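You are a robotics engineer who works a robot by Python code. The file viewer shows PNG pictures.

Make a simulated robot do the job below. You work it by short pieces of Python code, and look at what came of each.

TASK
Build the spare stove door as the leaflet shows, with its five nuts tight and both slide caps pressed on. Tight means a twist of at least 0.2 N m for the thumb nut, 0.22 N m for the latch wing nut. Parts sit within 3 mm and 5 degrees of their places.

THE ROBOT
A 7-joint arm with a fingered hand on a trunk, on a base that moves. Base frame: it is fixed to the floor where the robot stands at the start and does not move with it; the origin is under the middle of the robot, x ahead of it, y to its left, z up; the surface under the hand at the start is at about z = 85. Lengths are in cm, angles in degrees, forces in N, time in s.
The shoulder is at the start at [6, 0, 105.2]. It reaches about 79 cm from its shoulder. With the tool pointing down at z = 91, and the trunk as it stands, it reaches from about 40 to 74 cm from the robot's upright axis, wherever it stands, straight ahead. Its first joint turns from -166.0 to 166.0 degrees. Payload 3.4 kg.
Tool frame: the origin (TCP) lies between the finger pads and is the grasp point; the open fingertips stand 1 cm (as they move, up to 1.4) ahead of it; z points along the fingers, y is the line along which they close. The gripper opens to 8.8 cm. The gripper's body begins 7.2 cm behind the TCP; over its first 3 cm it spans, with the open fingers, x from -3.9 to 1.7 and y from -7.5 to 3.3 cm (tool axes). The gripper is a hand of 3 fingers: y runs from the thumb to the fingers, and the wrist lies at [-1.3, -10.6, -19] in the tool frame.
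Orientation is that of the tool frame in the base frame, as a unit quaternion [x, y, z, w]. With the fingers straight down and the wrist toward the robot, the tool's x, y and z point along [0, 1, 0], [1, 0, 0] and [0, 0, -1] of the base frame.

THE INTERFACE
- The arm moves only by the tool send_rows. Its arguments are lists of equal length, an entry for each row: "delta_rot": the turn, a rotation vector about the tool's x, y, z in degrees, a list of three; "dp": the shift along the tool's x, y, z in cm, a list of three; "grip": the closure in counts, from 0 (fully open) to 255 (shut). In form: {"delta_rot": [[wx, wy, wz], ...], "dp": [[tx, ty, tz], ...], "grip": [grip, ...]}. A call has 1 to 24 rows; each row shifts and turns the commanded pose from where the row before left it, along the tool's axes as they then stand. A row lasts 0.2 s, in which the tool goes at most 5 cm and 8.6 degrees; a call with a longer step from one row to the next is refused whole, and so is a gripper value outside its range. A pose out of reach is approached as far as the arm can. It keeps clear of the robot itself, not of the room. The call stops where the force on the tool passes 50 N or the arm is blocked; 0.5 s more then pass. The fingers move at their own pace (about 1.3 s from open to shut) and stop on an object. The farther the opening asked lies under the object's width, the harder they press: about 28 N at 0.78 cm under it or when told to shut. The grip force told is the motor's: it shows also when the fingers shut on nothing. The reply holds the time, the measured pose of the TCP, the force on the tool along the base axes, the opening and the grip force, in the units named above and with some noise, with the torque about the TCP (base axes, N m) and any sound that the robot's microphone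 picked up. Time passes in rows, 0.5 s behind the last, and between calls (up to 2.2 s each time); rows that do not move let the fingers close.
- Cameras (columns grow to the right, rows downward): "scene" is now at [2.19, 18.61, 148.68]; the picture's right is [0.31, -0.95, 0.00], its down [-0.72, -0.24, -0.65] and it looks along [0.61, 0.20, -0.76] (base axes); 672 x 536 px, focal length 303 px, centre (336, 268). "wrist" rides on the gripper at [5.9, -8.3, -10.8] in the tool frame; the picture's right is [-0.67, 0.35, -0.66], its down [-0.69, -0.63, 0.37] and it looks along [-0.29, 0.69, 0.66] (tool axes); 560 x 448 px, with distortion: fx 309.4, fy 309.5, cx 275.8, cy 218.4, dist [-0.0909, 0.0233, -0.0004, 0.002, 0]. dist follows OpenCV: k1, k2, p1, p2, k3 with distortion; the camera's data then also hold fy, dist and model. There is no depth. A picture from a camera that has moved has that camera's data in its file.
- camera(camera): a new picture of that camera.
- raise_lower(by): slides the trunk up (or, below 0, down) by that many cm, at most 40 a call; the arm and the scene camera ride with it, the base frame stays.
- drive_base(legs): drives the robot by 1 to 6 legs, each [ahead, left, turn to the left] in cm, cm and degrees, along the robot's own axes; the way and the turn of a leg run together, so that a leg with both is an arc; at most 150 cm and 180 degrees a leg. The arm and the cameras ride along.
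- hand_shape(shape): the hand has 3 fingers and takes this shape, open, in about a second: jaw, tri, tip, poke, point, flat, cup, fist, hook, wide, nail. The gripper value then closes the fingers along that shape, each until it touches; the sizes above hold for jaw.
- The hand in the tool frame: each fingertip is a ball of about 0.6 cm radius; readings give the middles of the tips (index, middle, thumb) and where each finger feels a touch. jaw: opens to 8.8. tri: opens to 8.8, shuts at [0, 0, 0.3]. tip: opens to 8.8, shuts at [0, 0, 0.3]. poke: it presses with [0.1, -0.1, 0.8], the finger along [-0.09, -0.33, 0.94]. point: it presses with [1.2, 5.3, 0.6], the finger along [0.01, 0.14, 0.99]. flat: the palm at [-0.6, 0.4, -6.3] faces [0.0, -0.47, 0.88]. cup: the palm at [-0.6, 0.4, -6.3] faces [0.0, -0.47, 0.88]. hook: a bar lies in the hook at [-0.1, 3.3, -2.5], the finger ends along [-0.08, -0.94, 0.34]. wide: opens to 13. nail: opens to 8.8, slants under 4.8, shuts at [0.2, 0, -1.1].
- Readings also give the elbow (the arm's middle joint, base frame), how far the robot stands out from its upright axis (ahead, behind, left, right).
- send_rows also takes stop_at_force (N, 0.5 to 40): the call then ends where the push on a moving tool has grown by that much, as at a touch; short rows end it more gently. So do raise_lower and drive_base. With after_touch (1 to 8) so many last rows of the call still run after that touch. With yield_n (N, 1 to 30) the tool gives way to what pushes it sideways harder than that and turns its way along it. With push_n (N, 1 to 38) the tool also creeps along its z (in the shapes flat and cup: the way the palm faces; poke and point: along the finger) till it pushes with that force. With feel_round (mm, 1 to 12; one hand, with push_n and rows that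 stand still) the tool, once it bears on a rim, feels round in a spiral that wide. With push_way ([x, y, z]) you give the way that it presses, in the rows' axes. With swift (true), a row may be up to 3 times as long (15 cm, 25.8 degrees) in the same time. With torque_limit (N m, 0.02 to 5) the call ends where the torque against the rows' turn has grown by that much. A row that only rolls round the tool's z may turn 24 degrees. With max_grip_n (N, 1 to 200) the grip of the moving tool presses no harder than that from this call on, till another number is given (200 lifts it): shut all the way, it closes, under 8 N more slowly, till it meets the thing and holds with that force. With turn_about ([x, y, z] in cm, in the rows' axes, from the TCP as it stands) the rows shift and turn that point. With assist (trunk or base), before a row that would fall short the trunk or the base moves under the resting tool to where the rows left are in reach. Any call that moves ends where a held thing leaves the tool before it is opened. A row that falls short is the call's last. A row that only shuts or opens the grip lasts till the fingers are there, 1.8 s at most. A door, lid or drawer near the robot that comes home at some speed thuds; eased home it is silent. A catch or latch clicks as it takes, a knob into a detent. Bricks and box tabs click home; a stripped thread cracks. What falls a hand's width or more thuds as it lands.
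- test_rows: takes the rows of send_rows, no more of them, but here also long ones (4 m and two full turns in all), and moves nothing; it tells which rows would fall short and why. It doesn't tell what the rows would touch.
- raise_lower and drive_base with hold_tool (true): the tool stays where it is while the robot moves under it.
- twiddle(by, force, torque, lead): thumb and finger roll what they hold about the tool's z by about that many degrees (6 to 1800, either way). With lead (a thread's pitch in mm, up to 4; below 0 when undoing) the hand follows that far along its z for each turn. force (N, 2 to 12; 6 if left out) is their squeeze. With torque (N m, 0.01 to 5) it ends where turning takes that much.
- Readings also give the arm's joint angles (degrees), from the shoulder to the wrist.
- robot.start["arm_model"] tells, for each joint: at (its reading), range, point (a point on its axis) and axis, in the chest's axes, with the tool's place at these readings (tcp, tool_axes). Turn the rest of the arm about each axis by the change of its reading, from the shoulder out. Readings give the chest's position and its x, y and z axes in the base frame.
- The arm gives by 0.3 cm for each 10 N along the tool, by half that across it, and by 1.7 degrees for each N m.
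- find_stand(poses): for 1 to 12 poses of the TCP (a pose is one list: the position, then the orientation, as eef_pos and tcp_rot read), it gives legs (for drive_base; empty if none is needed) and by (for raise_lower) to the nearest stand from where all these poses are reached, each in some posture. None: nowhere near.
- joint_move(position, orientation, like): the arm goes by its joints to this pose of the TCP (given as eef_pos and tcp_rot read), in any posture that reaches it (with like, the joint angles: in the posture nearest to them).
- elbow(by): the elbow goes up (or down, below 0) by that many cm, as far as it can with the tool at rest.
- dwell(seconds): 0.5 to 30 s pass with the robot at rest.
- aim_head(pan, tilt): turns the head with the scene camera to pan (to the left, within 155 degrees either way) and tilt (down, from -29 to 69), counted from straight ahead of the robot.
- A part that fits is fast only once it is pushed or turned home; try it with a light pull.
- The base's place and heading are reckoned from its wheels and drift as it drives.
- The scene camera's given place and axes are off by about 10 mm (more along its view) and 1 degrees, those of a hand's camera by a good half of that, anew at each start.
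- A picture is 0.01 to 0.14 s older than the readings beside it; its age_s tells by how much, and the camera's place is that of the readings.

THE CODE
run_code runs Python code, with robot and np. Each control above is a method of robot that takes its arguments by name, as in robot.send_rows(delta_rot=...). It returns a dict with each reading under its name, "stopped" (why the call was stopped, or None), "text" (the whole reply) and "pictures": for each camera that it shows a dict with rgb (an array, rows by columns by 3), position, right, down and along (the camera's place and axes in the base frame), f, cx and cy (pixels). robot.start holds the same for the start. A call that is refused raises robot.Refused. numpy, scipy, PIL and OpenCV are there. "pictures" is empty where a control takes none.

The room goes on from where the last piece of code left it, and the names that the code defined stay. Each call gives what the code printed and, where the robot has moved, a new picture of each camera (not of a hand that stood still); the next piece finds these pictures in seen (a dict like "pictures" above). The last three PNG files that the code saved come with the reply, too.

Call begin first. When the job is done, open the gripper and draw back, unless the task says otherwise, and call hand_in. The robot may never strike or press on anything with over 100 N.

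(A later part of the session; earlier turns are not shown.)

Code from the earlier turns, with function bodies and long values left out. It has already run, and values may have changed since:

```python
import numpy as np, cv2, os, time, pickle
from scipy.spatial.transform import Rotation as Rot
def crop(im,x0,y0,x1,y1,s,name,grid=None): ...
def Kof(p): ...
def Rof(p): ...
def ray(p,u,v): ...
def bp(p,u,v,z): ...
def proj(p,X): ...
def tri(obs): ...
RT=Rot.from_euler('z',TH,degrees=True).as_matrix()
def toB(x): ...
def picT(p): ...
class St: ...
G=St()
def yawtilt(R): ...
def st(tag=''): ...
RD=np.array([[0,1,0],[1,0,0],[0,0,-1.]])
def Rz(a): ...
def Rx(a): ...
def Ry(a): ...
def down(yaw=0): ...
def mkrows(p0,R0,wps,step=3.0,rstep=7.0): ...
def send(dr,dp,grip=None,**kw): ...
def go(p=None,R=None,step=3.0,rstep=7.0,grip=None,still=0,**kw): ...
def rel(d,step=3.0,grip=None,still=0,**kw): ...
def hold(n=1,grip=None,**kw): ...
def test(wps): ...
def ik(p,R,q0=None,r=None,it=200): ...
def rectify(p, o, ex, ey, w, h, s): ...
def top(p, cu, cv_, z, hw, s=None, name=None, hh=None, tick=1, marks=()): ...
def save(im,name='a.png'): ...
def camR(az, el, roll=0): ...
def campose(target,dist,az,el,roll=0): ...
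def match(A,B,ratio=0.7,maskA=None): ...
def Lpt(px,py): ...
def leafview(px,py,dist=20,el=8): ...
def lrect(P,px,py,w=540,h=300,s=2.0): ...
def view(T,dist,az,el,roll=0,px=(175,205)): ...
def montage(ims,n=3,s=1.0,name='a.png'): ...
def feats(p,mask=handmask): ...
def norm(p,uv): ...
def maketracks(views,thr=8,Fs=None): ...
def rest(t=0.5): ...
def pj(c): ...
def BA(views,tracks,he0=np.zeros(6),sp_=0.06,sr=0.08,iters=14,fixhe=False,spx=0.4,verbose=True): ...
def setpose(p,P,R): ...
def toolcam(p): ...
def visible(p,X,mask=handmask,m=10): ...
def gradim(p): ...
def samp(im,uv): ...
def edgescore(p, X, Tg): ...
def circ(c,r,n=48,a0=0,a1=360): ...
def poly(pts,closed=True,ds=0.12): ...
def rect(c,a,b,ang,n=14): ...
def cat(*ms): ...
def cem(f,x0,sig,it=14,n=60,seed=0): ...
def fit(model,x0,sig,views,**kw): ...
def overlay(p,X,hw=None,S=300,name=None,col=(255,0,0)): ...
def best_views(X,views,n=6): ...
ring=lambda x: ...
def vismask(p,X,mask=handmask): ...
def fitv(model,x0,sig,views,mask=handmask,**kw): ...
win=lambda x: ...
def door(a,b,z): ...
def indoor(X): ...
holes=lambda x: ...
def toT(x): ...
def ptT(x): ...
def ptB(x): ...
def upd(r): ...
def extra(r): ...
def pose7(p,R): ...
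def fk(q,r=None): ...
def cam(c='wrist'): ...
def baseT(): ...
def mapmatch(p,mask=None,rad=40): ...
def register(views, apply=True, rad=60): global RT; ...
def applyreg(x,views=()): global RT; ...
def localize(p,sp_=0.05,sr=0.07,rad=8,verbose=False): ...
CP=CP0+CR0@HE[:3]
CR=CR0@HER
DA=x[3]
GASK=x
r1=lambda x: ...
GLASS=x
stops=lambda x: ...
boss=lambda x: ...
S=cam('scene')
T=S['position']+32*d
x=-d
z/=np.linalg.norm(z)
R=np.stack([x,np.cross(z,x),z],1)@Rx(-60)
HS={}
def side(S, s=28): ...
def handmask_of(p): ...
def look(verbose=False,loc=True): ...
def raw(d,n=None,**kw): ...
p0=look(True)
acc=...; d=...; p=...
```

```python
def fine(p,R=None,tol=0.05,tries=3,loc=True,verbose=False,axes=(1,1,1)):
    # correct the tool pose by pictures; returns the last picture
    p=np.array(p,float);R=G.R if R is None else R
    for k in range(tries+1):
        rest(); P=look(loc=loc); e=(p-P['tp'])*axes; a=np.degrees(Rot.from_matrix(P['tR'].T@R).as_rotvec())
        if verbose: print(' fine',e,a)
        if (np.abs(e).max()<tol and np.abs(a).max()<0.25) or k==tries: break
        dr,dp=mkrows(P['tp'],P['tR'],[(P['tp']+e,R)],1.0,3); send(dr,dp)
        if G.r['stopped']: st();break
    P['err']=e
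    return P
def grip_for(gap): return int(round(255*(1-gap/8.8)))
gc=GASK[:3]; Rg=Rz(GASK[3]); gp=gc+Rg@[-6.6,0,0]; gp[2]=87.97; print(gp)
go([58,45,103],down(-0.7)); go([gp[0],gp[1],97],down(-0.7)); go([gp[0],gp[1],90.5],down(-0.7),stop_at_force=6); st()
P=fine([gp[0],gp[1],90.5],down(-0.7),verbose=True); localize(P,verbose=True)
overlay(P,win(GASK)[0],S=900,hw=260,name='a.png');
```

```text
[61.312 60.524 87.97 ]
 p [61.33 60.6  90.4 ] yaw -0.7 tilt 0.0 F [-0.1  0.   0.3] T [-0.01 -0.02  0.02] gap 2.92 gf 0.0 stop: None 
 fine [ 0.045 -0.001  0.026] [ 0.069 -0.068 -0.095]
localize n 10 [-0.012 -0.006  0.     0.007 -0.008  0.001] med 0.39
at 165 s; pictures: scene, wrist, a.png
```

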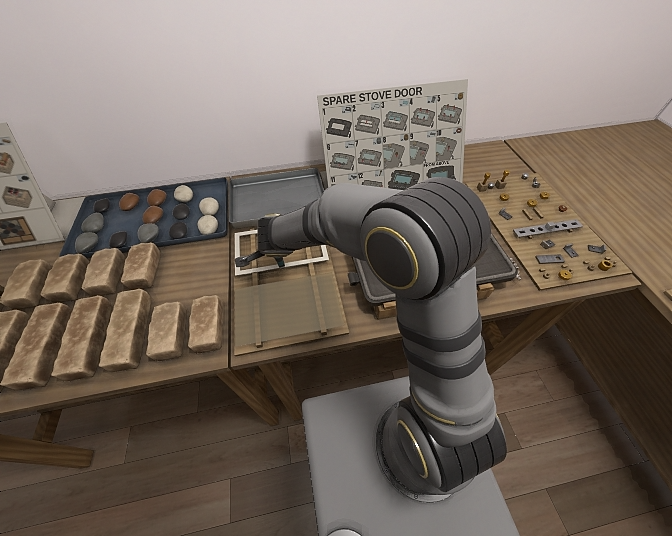

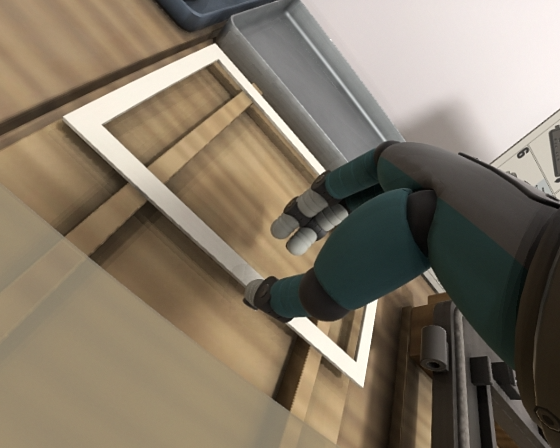

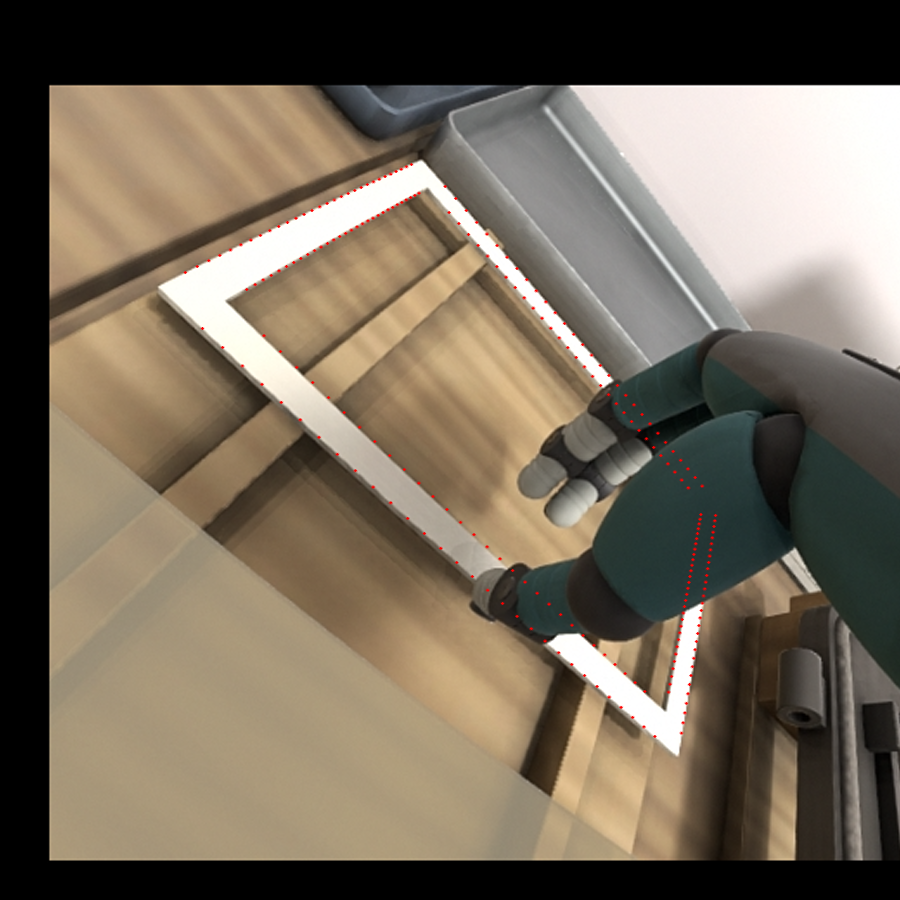

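```python
raw([0,0,87.97-P['tp'][2]],n=4,stop_at_force=4); st()
P=fine(gp,down(-0.7),tol=0.07,tries=1,verbose=True)
hold(1,grip=205,max_grip_n=12); st(); print(G.tips)
hold(2,grip=255,max_grip_n=12); st(); print(G.r['text'])
P=look(); crop(P,200,170,380,350,5,'a.png');
```

```text
p [61.34 60.47 87.9 ] yaw -0.7 tilt 0.0 F [ 0.2 -0.2 -0.3] T [ 0.01  0.01 -0.03] gap 2.92 gf 0.0 stop: None 
 fine [0.035 0.08  0.018] [ 0.005 -0.05  -0.043]
 fine [-0.057 -0.046  0.014] [ 0.042 -0.052 -0.074]
 p [61.4  60.53 87.91] yaw -0.7 tilt 0.0 F [ 0.1 -1.8  0.4] T [ 0.    0.01 -0.02] gap 1.63 gf 0.1 stop: None mean force: [-0.1, 0.22, -0.08]
[[ 0.42  1.5   0.29]
 [-0.88  1.45  0.28]
 [ 0.04 -1.5   0.28]]
 p [61.4  60.53 87.91] yaw -0.7 tilt 0.0 F [ 0.6 -0.8  0. ] T [-0.   -0.01  0.01] gap 0.7 gf 12.0 stop: None mean force: [0.19, -0.01, 0.12] | touch: [[0.54, 0.66, 0.34], [-1.07, 0.67, 0.24], [0.0, -0.55, 0.27]]
clock: 170.6
eef_pos: [34.22, 79.06, 87.91]
tcp_rot: [0.564, 0.826, 0.0, 0.0]
ft_force: [0.8, -0.5, 0.0]
mean force: [0.19, -0.01, 0.12]
torque: [0.0, -0.01, 0.01]
finger_gap: 0.7
finger_force: 12.0
shape: jaw
fingertips: [[0.51, 0.97, 0.31], [-0.99, 0.98, 0.32], [0.01, -0.93, 0.26]]
touch: [[0.54, 0.66, 0.34], [-1.07, 0.67, 0.24], [0.0, -0.55, 0.27]]
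joint angles: [-13.5, 26.3, 16.1, 111.4, -70.9, 23.8, 88.4]
elbow: [11.43, 54.24, 126.93]
joints allow a turn about the tool's z of: [130.0, -160.0]
trunk travel left (down, up): [-52.5, 6.5]
robot x, y, heading: [-5.27, 43.0, 21.8]
stands out: [54.6, 26.5, 26.8, 26.6]
chest position: [-5.55, 42.96, 105.21]
chest axes: [[0.9299, 0.3678, 0.0002], [-0.3678, 0.9299, -0.0008], [-0.0005, 0.0007, 1.0]]
head pan, tilt: [-12.0, 52.0]
at 171 s; pictures: scene, wrist, a.png
```

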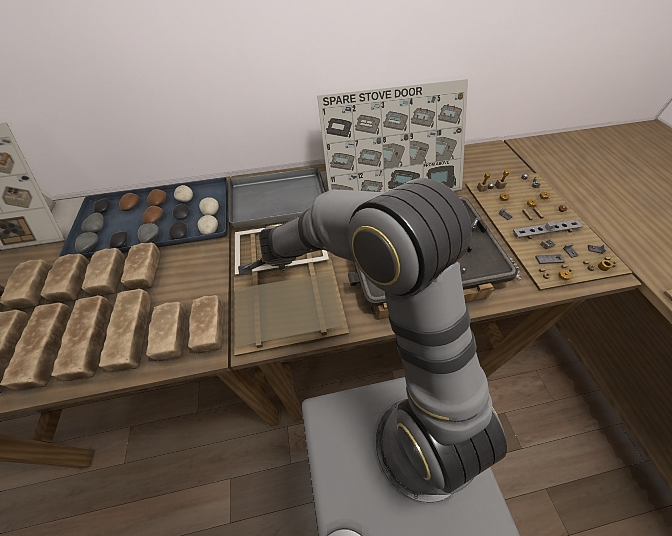

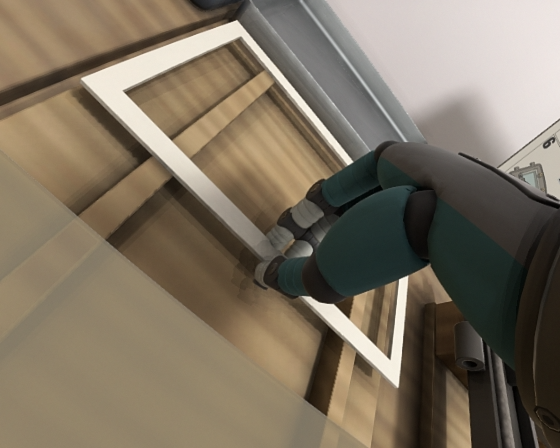

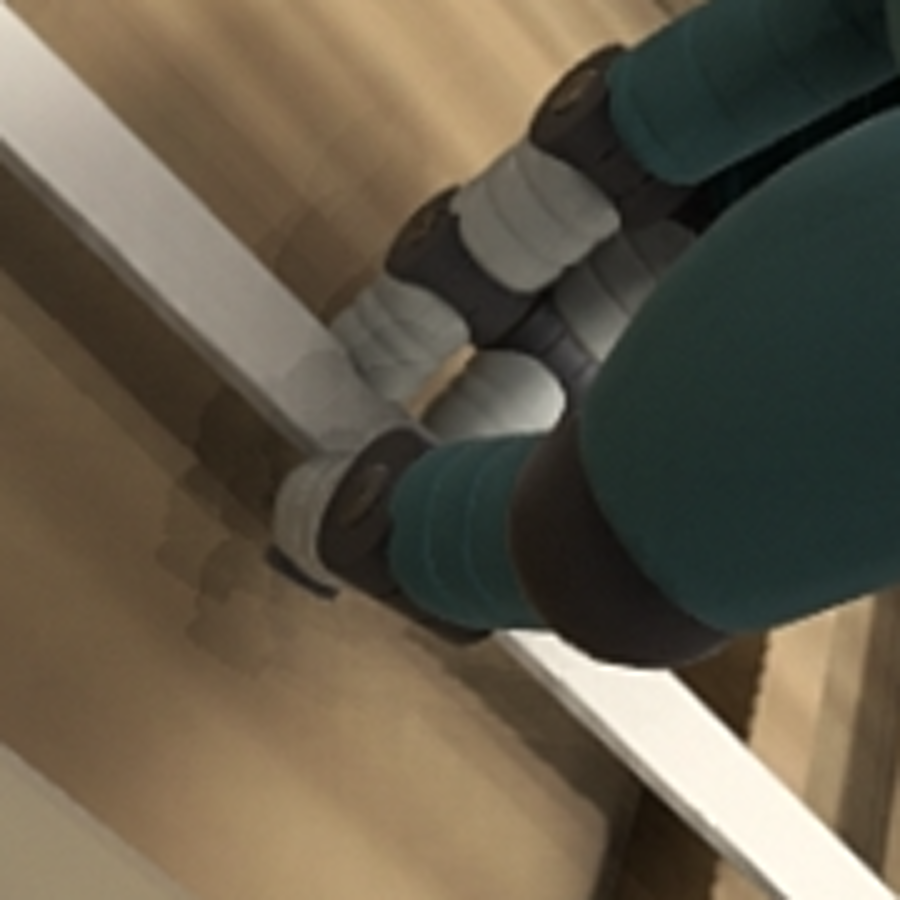

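```python
raw([0,0,3],n=6); st(); rest(); P=look()
def posed(m,x):
    # m: model in its own frame; x: position and rotation vector (degrees)
    R=Rot.from_rotvec(np.radians(x[3:6])).as_matrix(); return m[0]@R.T+x[:3], m[1]@R.T
def inhand(P,m,x0,sig,mask=None,show='a.png',hw=None,S=800,about=None,**kw):
    # pose in axes that are the map's when the tool points down at yaw 0, origin TCP
    tc=dict(P);tc['position']=RD@CP;tc['right'],tc['down'],tc['along']=(RD@CR).T; gradim(tc)
    if mask is not None: tc['mask']=mask
    x,s=fitv(lambda x:posed(m,x),x0,sig,[tc],**kw)
    if show: overlay(tc,posed(m,x)[0],S=S,hw=hw,name=show)
    return x,s
gm=cat(rect([6.6,0,0],12.0,21.0,0,40),rect([6.6,0,0],14.4,23.4,0,40))
x,s=inhand(P,gm,[0.05,0,-0.2,0,0,0],[.05,.1,.1,1,2,.7],hw=240,it=20);print(x,s)
```

```text
p [61.42 60.55 90.95] yaw -0.7 tilt 0.0 F [-0.2  0.2  0.6] T [0.02 0.01 0.01] gap 0.67 gf 12.2 stop: None touch: [[0.4, 0.72, 0.33], [-1.04, 0.64, 0.3], [-0.03, -0.48, 0.28]]
[ 0.111 -0.128 -0.135 -0.864  4.632 -3.173] 8.500406751746652
at 173 s; pictures: scene, wrist, a.png
```

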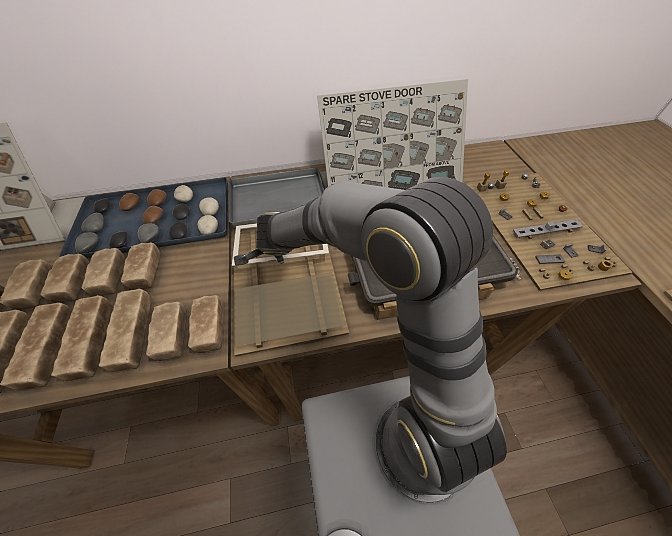

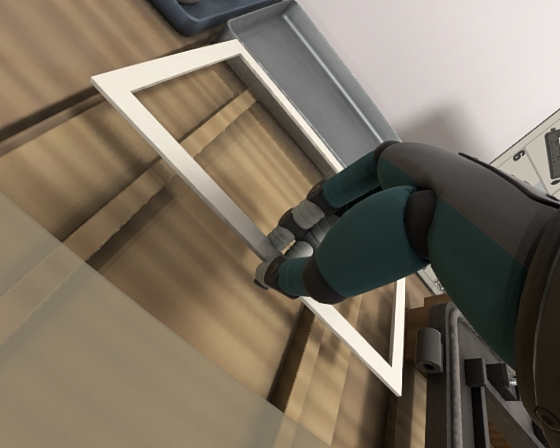

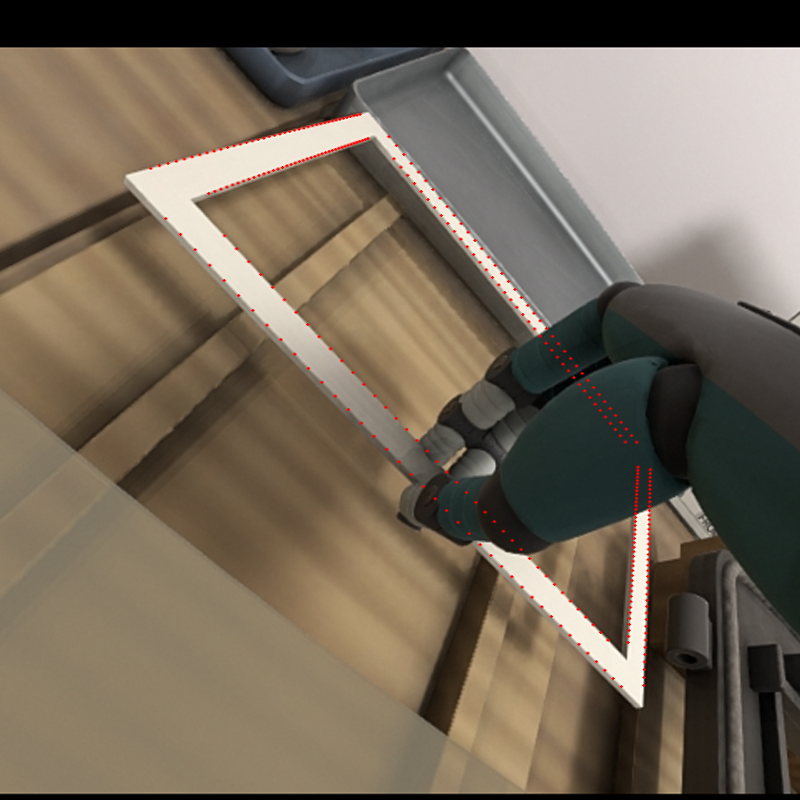

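```python
def toolfor(x,pos,Rm):
    H=Rm@Rot.from_rotvec(np.radians(x[3:6])).as_matrix().T
    return np.array(pos)-H@x[:3],H@RD
def worldof(P,x):
    H=P['tR']@RD.T; R=H@Rot.from_rotvec(np.radians(x[3:6])).as_matrix()
    return P['tp']+H@x[:3],R
gx=x
raw([0,0,8],n=6)
p,R=toolfor(gx,door(-6.6,0,99),Rz(DA)); go(p,R,step=2); st()
p,R=toolfor(gx,door(-6.6,0,96),Rz(DA)); go(p,R,step=1); rest(); P=look(True)
gx,s=inhand(P,gm,gx,[.05,.05,.1,.7,2,.5],hw=240,it=20);print(gx,s)
pw,Rw=worldof(P,gx);print(indoor(pw),np.degrees(Rot.from_matrix(Rz(DA).T@Rw).as_rotvec()))
```

```text
p [52.95 28.09 98.91] yaw 2.4 tilt 4.9 F [-0.2 -0.8  0.4] T [ 0.01  0.02 -0.01] gap 0.71 gf 12.1 stop: None touch: [[0.36, 0.62, 0.29], [-0.9, 0.58, 0.24], [-0.01, -0.62, 0.26]]
localize n 188 [ 0.008 -0.013  0.008 -0.02  -0.015 -0.007] med 0.23
[ 0.027 -0.122 -0.129 -0.576  3.249 -1.169] 9.082470660541935
[-6.837  0.166 96.131] [ 0.331 -1.5    1.89 ]
at 180 s; pictures: scene, wrist, a.png
```

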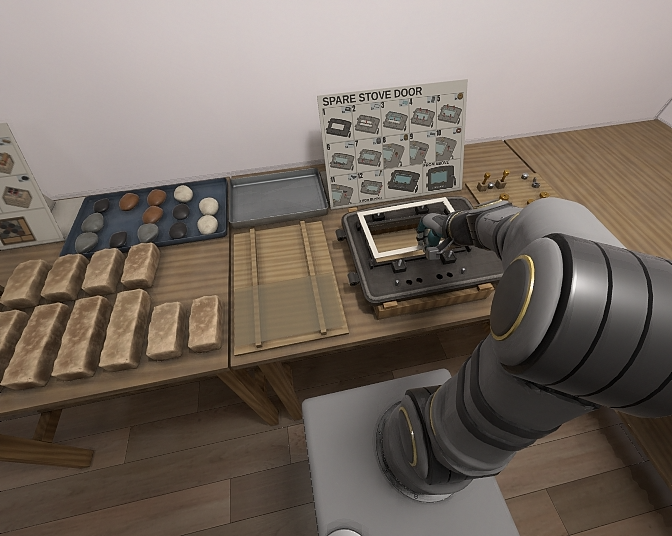

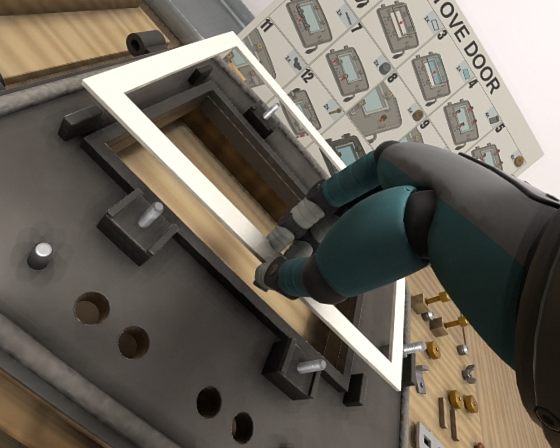

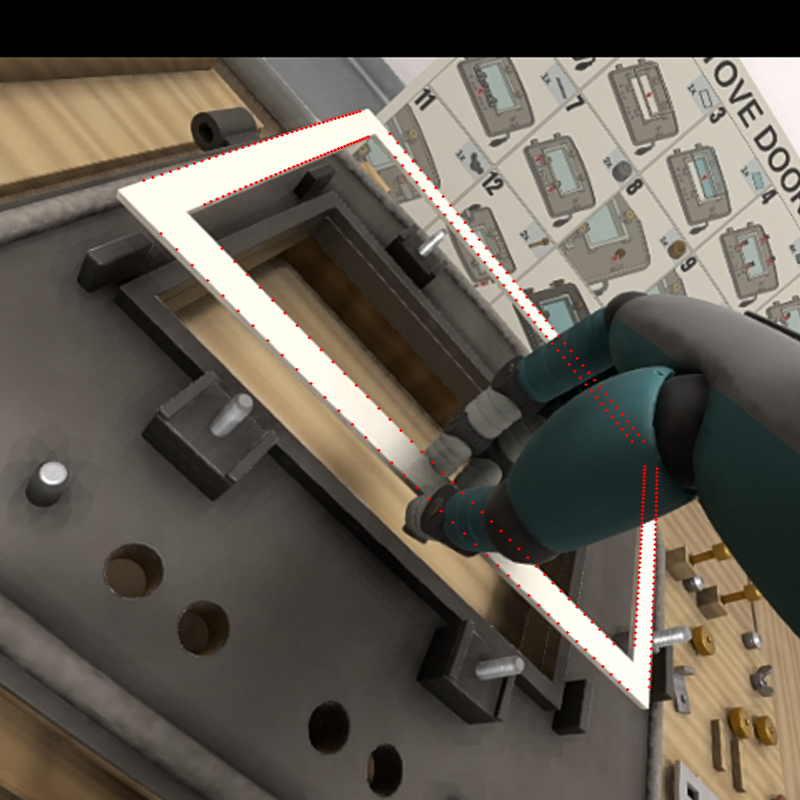

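```python
def gmeas(show=None):
    global gx
    P=look(); gx,s=inhand(P,gm,gx,[.05,.05,.06,.5,1,.7],hw=240,it=14,show=show)
    pw,Rw=worldof(P,gx); c=pw+Rw@[6.6,0,0]
    print('gx',gx,'%.1f'%s,'centre',indoor(c),'rot',np.degrees(Rot.from_matrix(Rz(DA).T@Rw).as_rotvec()),'F',G.fm.round(1))
    return P
def goto_from(P,p,R,step=0.5,rstep=2,**kw):
    dr,dp=mkrows(P['tp'],P['tR'],[(p,R)],step,rstep); return send(dr,dp,**kw)
for i in range(3): rest(); P=gmeas()
for z in(95,94.0):
    goto_from(P,*toolfor(gx,door(-6.6,0,z),Rz(DA))); rest(); P=gmeas('a.png')
```

```text
gx [ 0.024 -0.135 -0.125 -0.524  3.266 -1.099] 9.0 centre [-0.233  0.374 96.31 ] rot [ 0.375 -1.487  1.964] F [ 0.  -0.2  0.1]
gx [ 0.025 -0.133 -0.125 -0.529  3.277 -1.105] 9.1 centre [-0.234  0.377 96.31 ] rot [ 0.375 -1.477  1.955] F [ 0.3  0.4 -0.6]
gx [ 0.025 -0.133 -0.125 -0.528  3.276 -1.105] 9.1 centre [-0.242  0.381 96.31 ] rot [ 0.378 -1.475  1.952] F [ 0.5 -0.  -0.6]
gx [ 0.027 -0.133 -0.128 -0.586  3.267 -1.185] 9.1 centre [ 0.175  0.01  94.914] rot [-0.014 -0.169  0.119] F [ 0.  -0.2 -0.1]
gx [ 0.096 -0.121 -0.174 -0.594  5.744 -1.369] 9.4 centre [ 0.01   0.019 93.686] rot [-0.033  2.275 -0.079] F [-0.1  0.2 -0.5]
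at 185 s; pictures: scene, wrist, a.png
```

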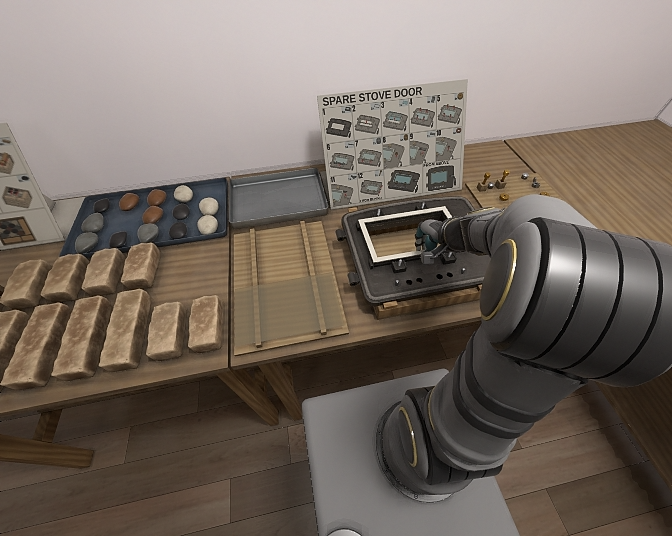

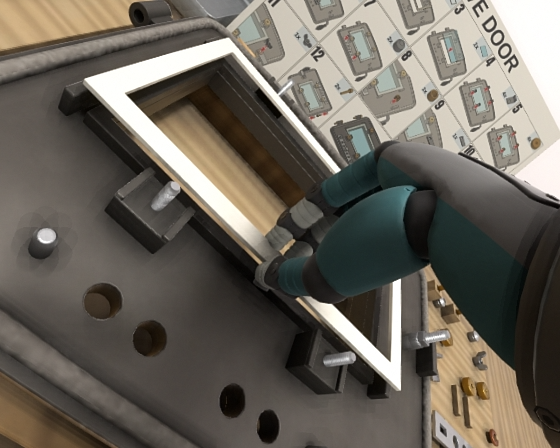

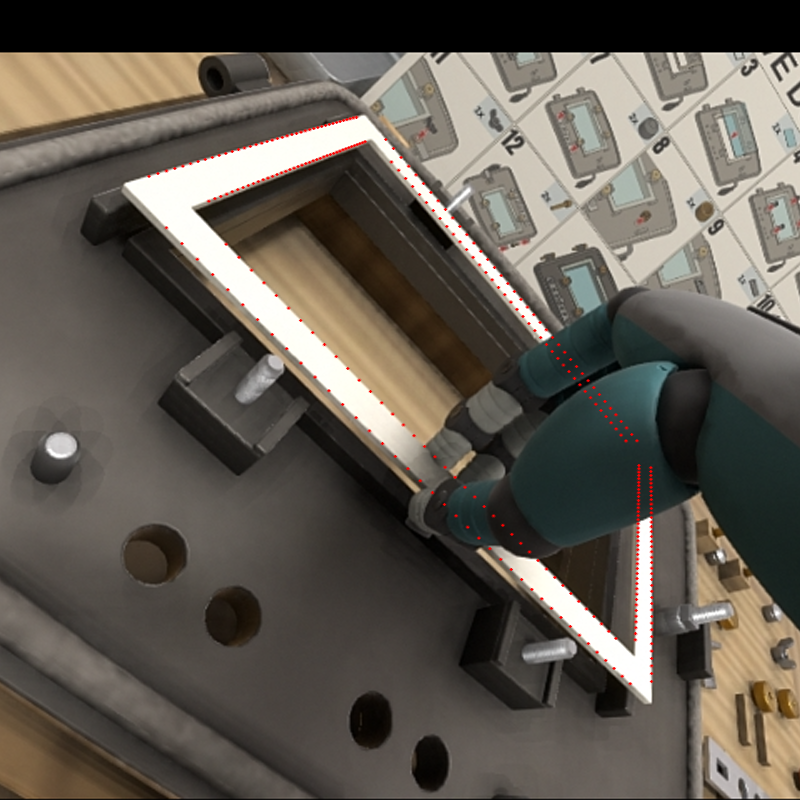

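```python
raw([-0.02,0,-0.6],n=3,stop_at_force=3); st(); rest(); P=gmeas('a.png')
pw,Rw=worldof(P,gx); c=pw+Rw@[6.6,0,0]; e=door(0,0,0)-c
if np.abs(e[:2]).max()<0.15:
    raw([e[0],e[1],-0.6],n=3,stop_at_force=3); st(); rest(); P=gmeas('a.png')
```

```text
p [52.95 28.3  93.69] yaw 0.5 tilt 3.4 F [-0.3 -0.6  0.2] T [-0.04  0.02 -0.01] gap 0.61 gf 12.6 stop: None touch: [[0.54, 0.73, 0.35], [-0.94, 0.68, 0.35], [0.01, -0.49, 0.33]]
gx [ 0.048 -0.178 -0.115 -1.647  5.031 -1.06 ] 9.4 centre [ 0.009  0.024 93.364] rot [-1.109  1.649  0.16 ] F [-0.  -0.7  0. ]
 p [52.98 28.17 93.07] yaw 0.5 tilt 3.4 F [-0.2  0.3  0.7] T [-0.    0.02  0.  ] gap 0.7 gf 12.5 stop: None touch: [[0.6, 0.68, 0.33], [-1.01, 0.65, 0.29], [-0.04, -0.58, 0.31]]
gx [ 0.045 -0.111 -0.116 -0.919  3.989 -1.005] 9.5 centre [-0.076  0.022 92.914] rot [-0.343  0.663  0.242] F [ 0.1 -0.5  0.1]
at 188 s; pictures: scene, wrist, a.png
```

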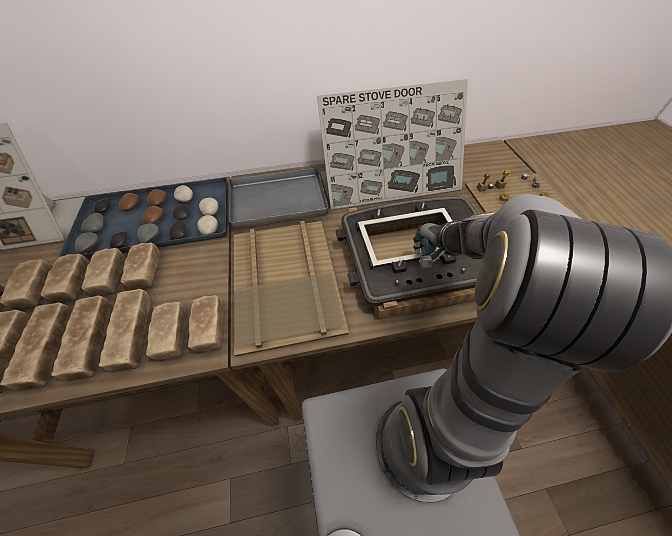

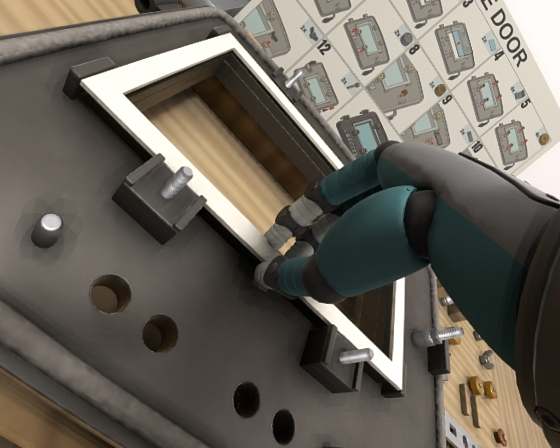

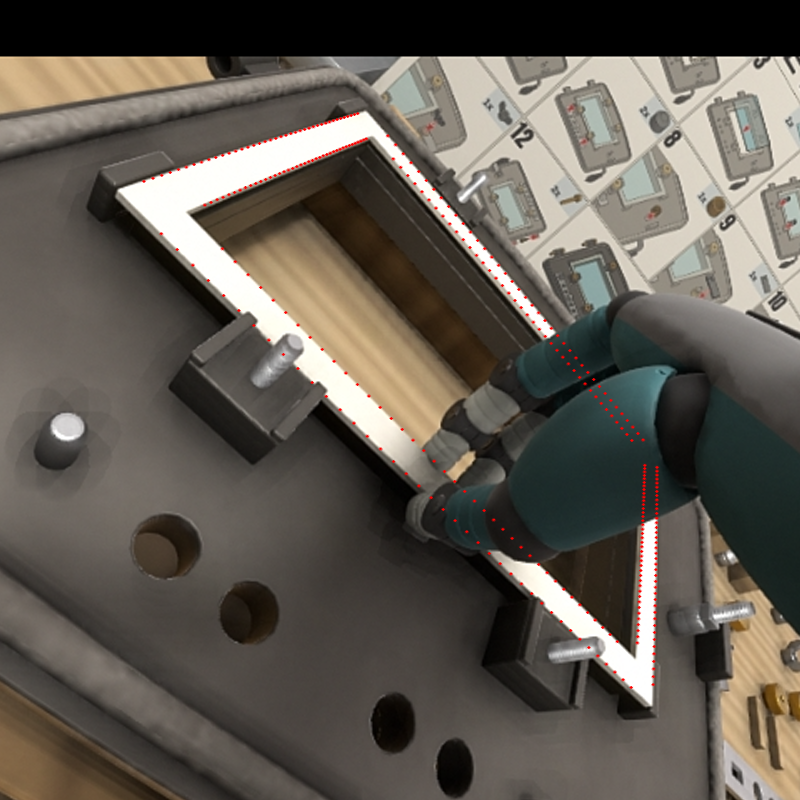

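```python
raw([0.06,0,-0.42],n=3,stop_at_force=3); st(); rest(); P=gmeas()
hold(1,grip=205); st(); hold(1,grip=185); st()
raw([0,0,4],n=4); rest(); P1=look()
go([58,24,103],down(15)); rest(); P2=look()
gw=lambda x: posed(cat(rect([0,0,0],12.0,21.0,0,40),rect([0,0,0],14.4,23.4,0,40)),x)
x,s=fitv(gw,[*door(0,0,92.45),0,0,DA],[.05,.05,.1,.5,.5,.3],[P1,P2]);print(indoor(x),x[3:],s)
montage([overlay(p,gw(x)[0],S=800,hw=240) for p in(P1,P2)],2)
```

```text
p [53.11 28.34 92.67] yaw 0.5 tilt 3.4 F [-0.9 -0.5  0.5] T [ 0.01  0.02 -0.05] gap 0.7 gf 11.3 stop: None touch: [[0.61, 0.59, 0.27], [-1.07, 0.62, 0.35], [-0.05, -0.64, 0.3]]
gx [ 0.049 -0.113 -0.109 -0.402  3.484 -1.09 ] 9.2 centre [ 0.059  0.016 92.508] rot [0.186 0.087 0.138] F [ 0.  -0.2  0.2]
 p [53.11 28.36 92.67] yaw 0.6 tilt 3.4 F [ 0.3 -0.4 -0.1] T [0.03 0.02 0.  ] gap 1.91 gf 0.0 stop: None mean force: [-0.01, -0.05, 0.24]
 p [53.11 28.36 92.67] yaw 0.6 tilt 3.4 F [-0.2 -0.2 -0.8] T [ 0.    0.   -0.02] gap 2.5 gf 0.1 stop: None mean force: [0.02, -0.06, 0.19]
[ 0.09  -0.006 92.495] [ 0.103  0.071 -0.546] 9.576713485676834
at 195 s; pictures: scene, wrist, a.png
```

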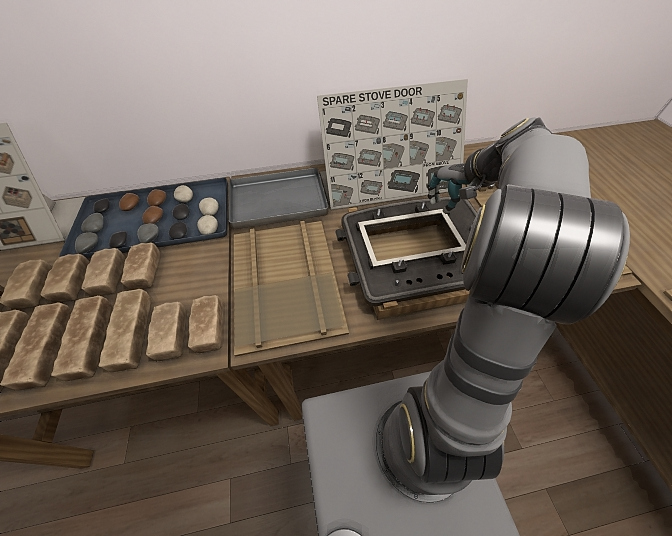

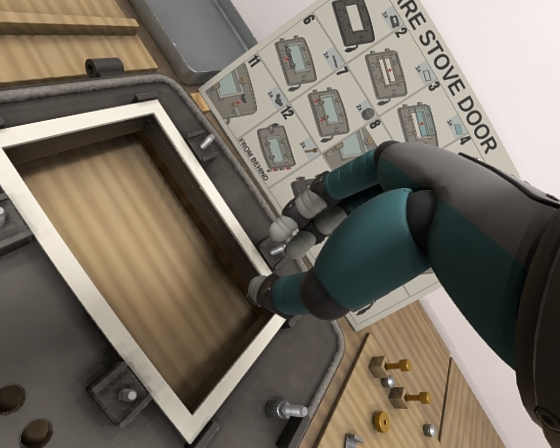

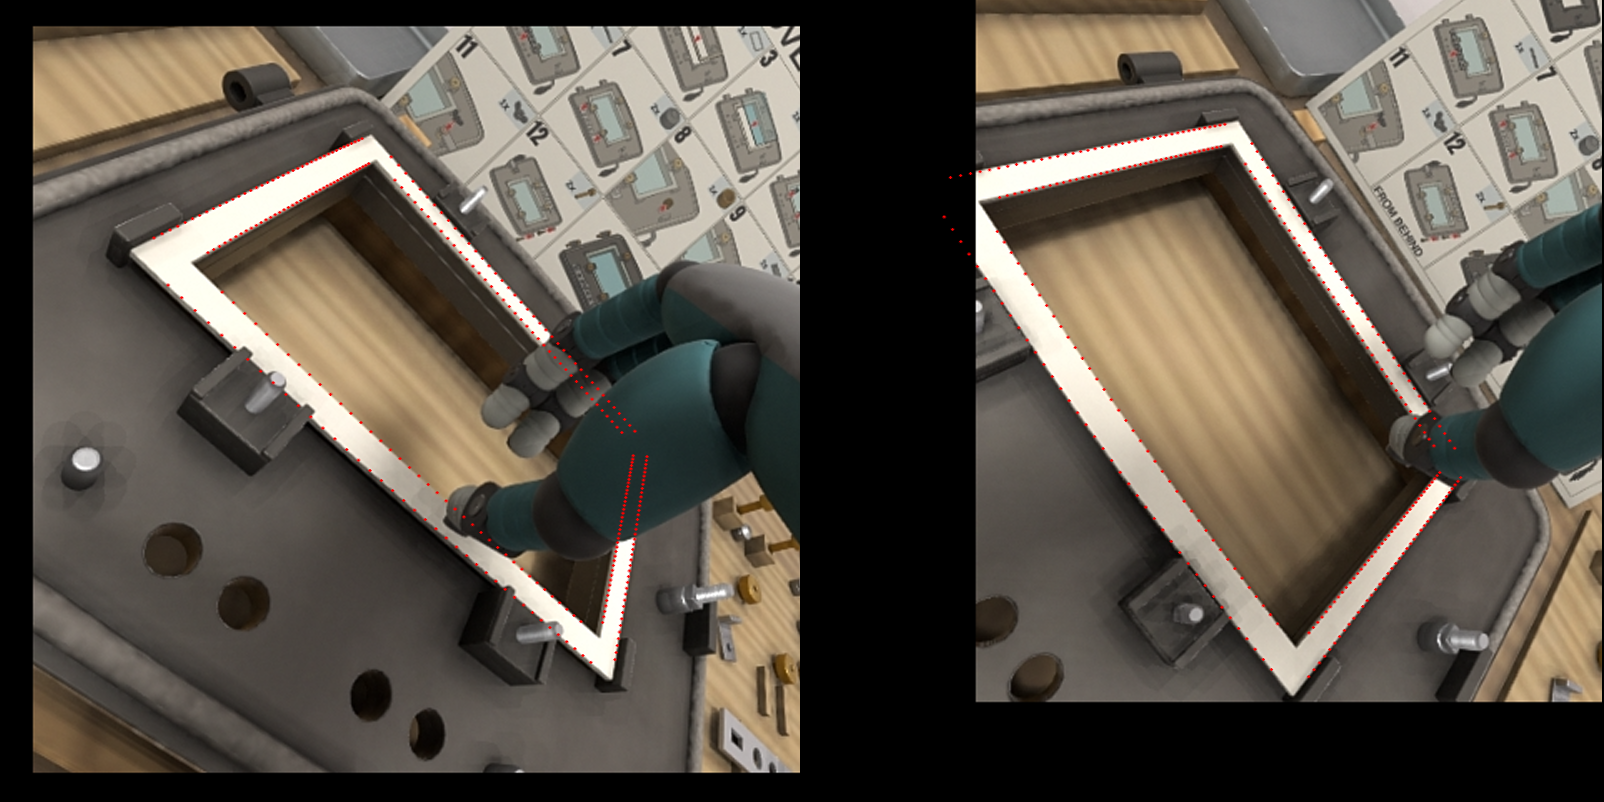

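```python
R=Rz(-0.85)@Ry(15)@RD
ft=np.array([-0.21,2.8,0.28])
far=GLASS[:3]+Rz(GLASS[3])@[7.2,0,0]; print(far)
tp=lambda u,z: np.array([u,far[1],z])-R@ft
go([56,50,103],R,grip=128); go(tp(58.3,93),R); st(); P=fine(tp(58.3,90),R,tol=0.1,tries=2)
print([ (P['tp']+P['tR']@t).round(2) for t in G.tips])
x,s=fitv(r1,GLASS,[.05,.05,.0,.1,.0,.0],[P]);print(x,s)
goto_from(P,tp(58.3,87.68),R,stop_at_force=4); st()
raw([-4.05,0.06,0],n=10,stop_at_force=8); st(); rest(); P=look(); st()
```

```text
[56.609 60.598 87.716]
 p [55.6  60.98 94.04] yaw -0.6 tilt 15.2 F [ 0.5 -0.2  0.8] T [ 0.03 -0.02  0.03] gap 4.38 gf 0.0 stop: None 
[array([58.27, 61.32, 89.98]), array([58.35, 59.95, 89.97]), array([52.85, 60.82, 91.45])]
[49.409 60.694 87.716 -0.784 14.483 23.505] 4.270682173528881
 p [55.74 60.83 88.97] yaw -1.0 tilt 15.2 F [-0.3  0.3  0.1] T [ 0.02  0.03 -0.02] gap 4.38 gf 0.0 stop: None 
 p [51.78 60.95 88.63] yaw -0.9 tilt 15.2 F [0.7 0.4 0.5] T [-0.01 -0.06 -0.01] gap 4.36 gf 0.1 stop: None touch: [[0.49, 2.35, 0.48], [-0.93, 2.34, 0.51], -]
 p [51.77 60.96 88.63] yaw -1.0 tilt 15.2 F [1.8 0.5 0.2] T [-0.01 -0.04  0.  ] gap 4.33 gf 0.1 stop: None mean force: [1.4, 0.76, 0.37] | touch: [[0.39, 2.26, 0.52], [-0.9, 2.32, 0.53], -]
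at 206 s; pictures: scene, wrist
```

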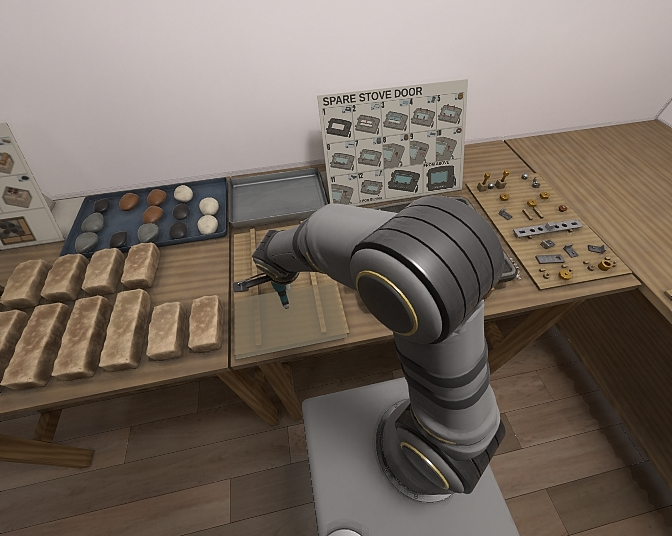

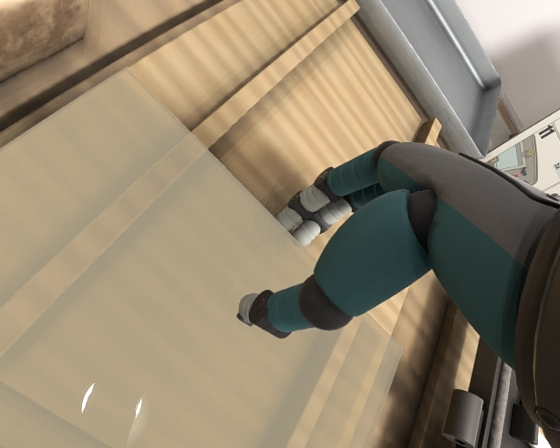

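```python
raw([0.8,0,0.2],n=2); raw([0,0,8],n=4)
vs=[]
for T,dist,az,el in [([48,58,88],28,20,62),([47,58,88],28,-20,58)]:
    p,R=view(T,dist,az,el); go(p,R); rest(); vs.append(look())
x,s=fitv(r1,[46.4,60.7,87.72,-0.8,14.48,23.5],[.3,.2,0.05,1,0,0],vs);print(x,s);GLASS=x
montage([overlay(p,r1(x)[0],S=700,hw=240) for p in vs],2)
def Rt(t,yaw=0): return Rz(yaw)@Ry(-(90-t))@RD
def fake(bu,bv,dz=0):
    r=dict(G.r); b=baseT(); r['chest position']=np.array(r['chest position'])+RT@[bu-b[0],bv-b[1],dz]; return r
for bu,bv,dz in[(-10,46,0),(-13,46,0),(-10,46,-8),(-6,46,0)]:
    r=fake(bu,bv,dz); q=G.q; print(bu,bv,dz)
    for p,t in[([42,60,100],70),([37,60.6,88],20),([41,60.6,88],20),([43,60,100],50),([60,28,105],60),([54,28,94],30)]:
        q,e=ik(np.array(p,float),Rt(t),q,r); print('  ',p,t,q.round(0),round(e,2))
```

```text
[46.621 60.763 87.714 -0.731 14.48  23.5  ] 4.142045144527414
-10 46 0
   [42, 60, 100] 70 [   8.    7.   33.  123. -100.   23.  111.] 0.01
   [37, 60.6, 88] 20 [ -20.   60.   12.  128. -157.  115.  172.] 1.55
   [41, 60.6, 88] 20 [ -18.   60.   10.  121. -160.  111.  172.] 0.02
   [43, 60, 100] 50 [  -9.   11.   17.  132. -143.   46.  155.] 0.01
   [60, 28, 105] 60 [  47.   45.   40.   70. -164.  -10.  133.] 0.02
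   [54, 28, 94] 30 [  83.  118.  102.   99. -164.   10.   36.] 6.72
-13 46 0
   [42, 60, 100] 70 [-10.  11.  13. 116. -97.  20. 108.] 0.01
   [37, 60.6, 88] 20 [ -18.   60.   11.  123. -159.  113.  172.] 0.0
   [41, 60.6, 88] 20 [ -17.   61.    9.  116. -162.  106.  171.] 0.0
   [43, 60, 100] 50 [  -9.   16.   15.  125. -144.   44.  154.] 0.01
   [60, 28, 105] 60 [  38.   50.   32.   58. -164.  -15.  136.] 0.01
   [54, 28, 94] 30 [  74.  118.  107.   92. -164.    9.   35.] 7.95
-10 46 -8
   [42, 60, 100] 70 [ 10.  -2.  33. 115. -57.  22.  69.] 0.01
   [37, 60.6, 88] 20 [  -3.   44.   28.  138. -163.  113.  161.] 0.0
   [41, 60.6, 88] 20 [  -5.   44.   23.  131. -164.  105.  162.] 0.02
   [43, 60, 100] 50 [   7.   -2.   32.  128. -129.   32.  141.] 0.01
   [60, 28, 105] 60 [  39.   39.   30.   60. -164.  -23.  142.] 0.01
   [54, 28, 94] 30 [  81.  118.  105.  102. -164.   17.   46.] 0.02
-6 46 0
   [42, 60, 100] 70 [ 64. -26.  83. 131. -47.  -1.  78.] 0.02
   [37, 60.6, 88] 20 [ 23. -84. 134. 143. -41.  14. 172.] 21.1
   [41, 60.6, 88] 20 [ 31. -84. 125. 140. -39.   6. 172.] 24.73
   [43, 60, 100] 50 [ 70. -84.  85. 140. -30. -32. 108.] 0.02
   [60, 28, 105] 60 [156. -72.  88.  84. -45. -66. 105.] 0.01
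   [54, 28, 94] 30 [154. -84. 113. 108.  11. -85.  66.] 0.02
at 212 s; pictures: scene, wrist, a.png
```

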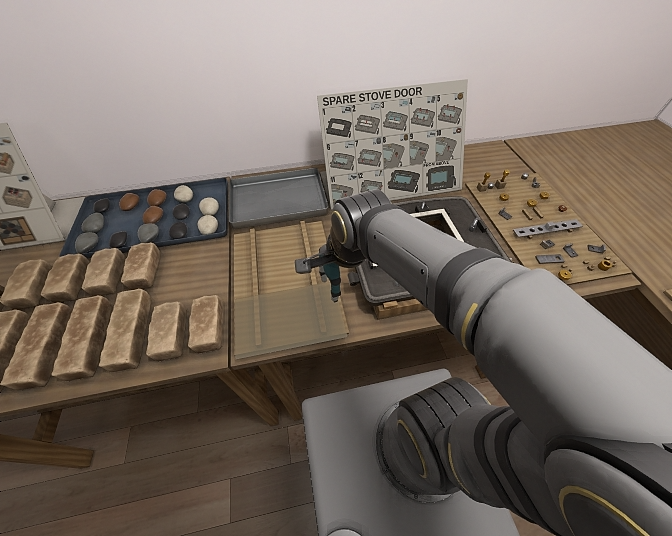

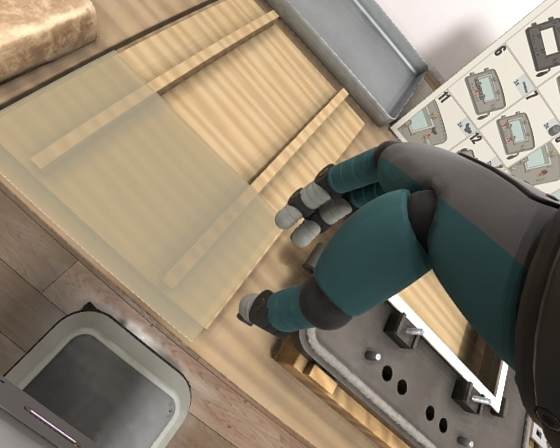

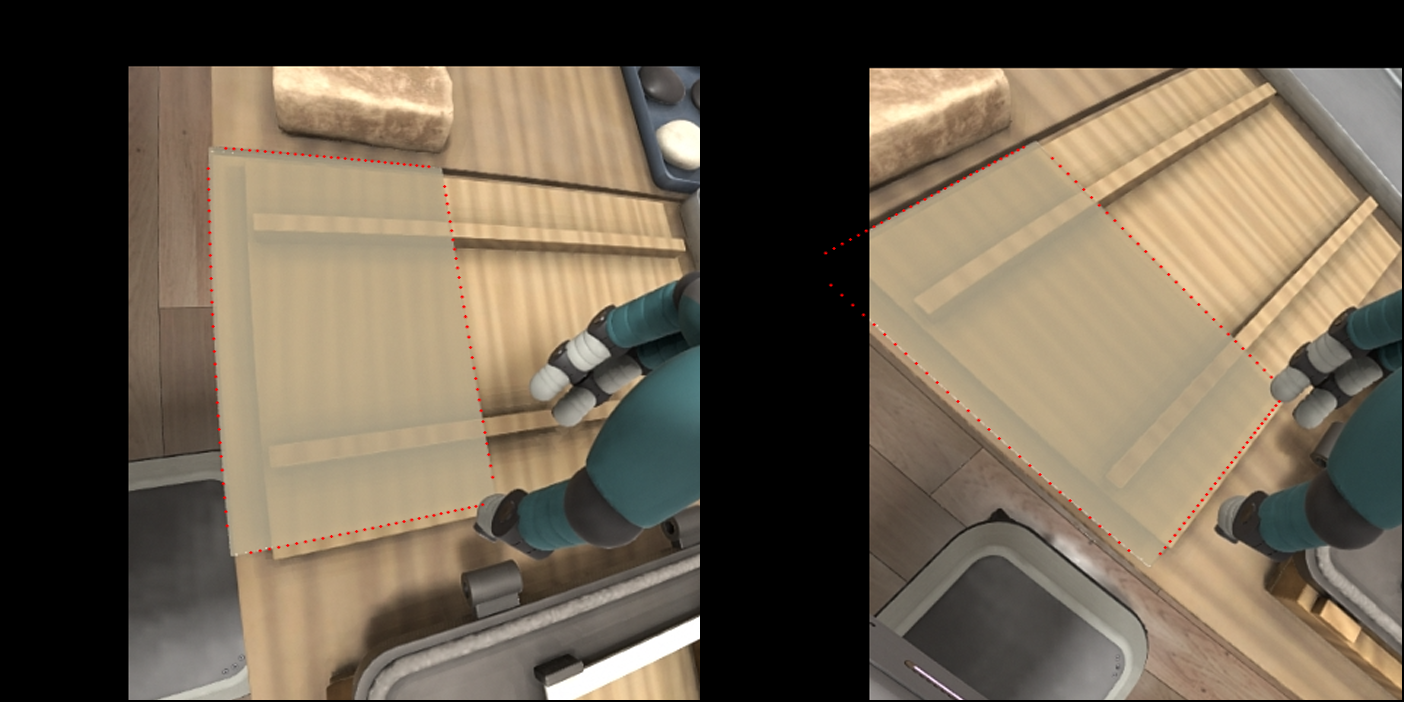

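```python
for bu,bv,dz,L in[(-14,59,0,0),(-14,59,-6,0),(-8,27,0,1),(-14,27,0,1),(-8,27,-6,1)]:
    r=fake(bu,bv,dz); q=np.array([0,40,0,110,0,-70,0.]); print(bu,bv,dz)
    for p,t in[[([36,60.8,100],40),([36,60.8,88],20),([41,60.8,88],20),([43,60.8,100],50),([43,60.8,104],30)],[([50,28,105],30),([56,28,102],50),([54,28,94],30),([48,28,93],30)]][L]:
        q,e=ik(np.array(p,float),Rt(t),q,r); print('  ',p,t,q.round(0),round(e,2),fk(q,r)[2][[3,5]].round(0).tolist())
print(G.q)
```

```text
-14 59 0
   [36, 60.8, 100] 40 [ -1.   7.   1. 147.   2. -62.  -1.] 0.69 [[-2.0, 59.0, 131.0], [15.0, 60.0, 104.0]]
   [36, 60.8, 88] 20 [  -2.   59.    0.  130.    2. -115.    0.] 0.3 [[16.0, 60.0, 116.0], [15.0, 60.0, 85.0]]
   [41, 60.8, 88] 20 [  -2.   59.   -0.  120.    1. -107.    0.] 0.01 [[16.0, 60.0, 116.0], [20.0, 60.0, 85.0]]
   [43, 60.8, 100] 50 [ -2.  12.  -0. 129.   2. -39.  -1.] 0.0 [[1.0, 59.0, 130.0], [23.0, 60.0, 108.0]]
   [43, 60.8, 104] 30 [ -2.  16.  -0. 133.   1. -66.  -1.] 0.0 [[2.0, 59.0, 129.0], [21.0, 60.0, 104.0]]
-14 59 -6
   [36, 60.8, 100] 40 [ -1.  -7.   1. 147.   2. -47.  -1.] 0.01 [[-8.0, 59.0, 126.0], [15.0, 60.0, 104.0]]
   [36, 60.8, 88] 20 [  -1.   44.    1.  138.    1. -109.   -0.] 0.0 [[12.0, 59.0, 116.0], [15.0, 60.0, 85.0]]
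   [41, 60.8, 88] 20 [  -1.   46.    1.  128.    1. -101.   -0.] 0.01 [[13.0, 59.0, 115.0], [20.0, 60.0, 85.0]]
   [43, 60.8, 100] 50 [ -1.   3.   1. 127.   2. -27.  -2.] 0.0 [[-3.0, 59.0, 125.0], [23.0, 60.0, 108.0]]
   [43, 60.8, 104] 30 [ -1.   6.   1. 132.   1. -54.  -1.] 0.0 [[-2.0, 59.0, 125.0], [21.0, 60.0, 104.0]]
-8 27 0
   [50, 28, 105] 30 [ -0.  16.   0. 130.  -0. -63.   0.] 0.0 [[8.0, 27.0, 129.0], [28.0, 27.0, 105.0]]
   [56, 28, 102] 50 [ -0.  22.   0. 111.  -1. -30.   0.] 0.0 [[10.0, 27.0, 128.0], [36.0, 27.0, 110.0]]
   [54, 28, 94] 30 [ -0.  43.   0. 116.  -0. -76.   0.] 0.0 [[18.0, 27.0, 122.0], [32.0, 27.0, 94.0]]
   [48, 28, 93] 30 [ -0.  40.   0. 129.  -0. -86.   0.] 0.0 [[17.0, 27.0, 123.0], [26.0, 27.0, 93.0]]
-14 27 0
   [50, 28, 105] 30 [ -0.  25.   0. 115.  -0. -58.   0.] 0.0 [[6.0, 27.0, 127.0], [28.0, 27.0, 105.0]]
   [56, 28, 102] 50 [ -0.  33.   0.  94.  -1. -23.   0.] 0.0 [[9.0, 27.0, 125.0], [36.0, 27.0, 110.0]]
   [54, 28, 94] 30 [ -0.  50.   0. 100.  -0. -67.   0.] 0.0 [[14.0, 27.0, 120.0], [32.0, 27.0, 94.0]]
   [48, 28, 93] 30 [ -0.  45.   0. 115.  -0. -77.   0.] 0.0 [[12.0, 27.0, 121.0], [26.0, 27.0, 93.0]]
-8 27 -6
   [50, 28, 105] 30 [ -0.   6.   0. 129.  -0. -52.   0.] 0.0 [[4.0, 27.0, 125.0], [28.0, 27.0, 105.0]]
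   [56, 28, 102] 50 [ -0.  15.   0. 108.  -1. -20.   1.] 0.0 [[8.0, 27.0, 124.0], [36.0, 27.0, 110.0]]
   [54, 28, 94] 30 [ -0.  31.   0. 120.  -0. -68.   0.] 0.0 [[14.0, 27.0, 120.0], [32.0, 27.0, 94.0]]
   [48, 28, 93] 30 [ -0.  26.  -0. 134.  -0. -76.   0.] 0.0 [[12.0, 27.0, 121.0], [26.0, 27.0, 93.0]]
[ -9.9 -23.3   4.4 135.8   4.4  45.6  10.8]
at 212 s; pictures: none, as the robot has not moved
```

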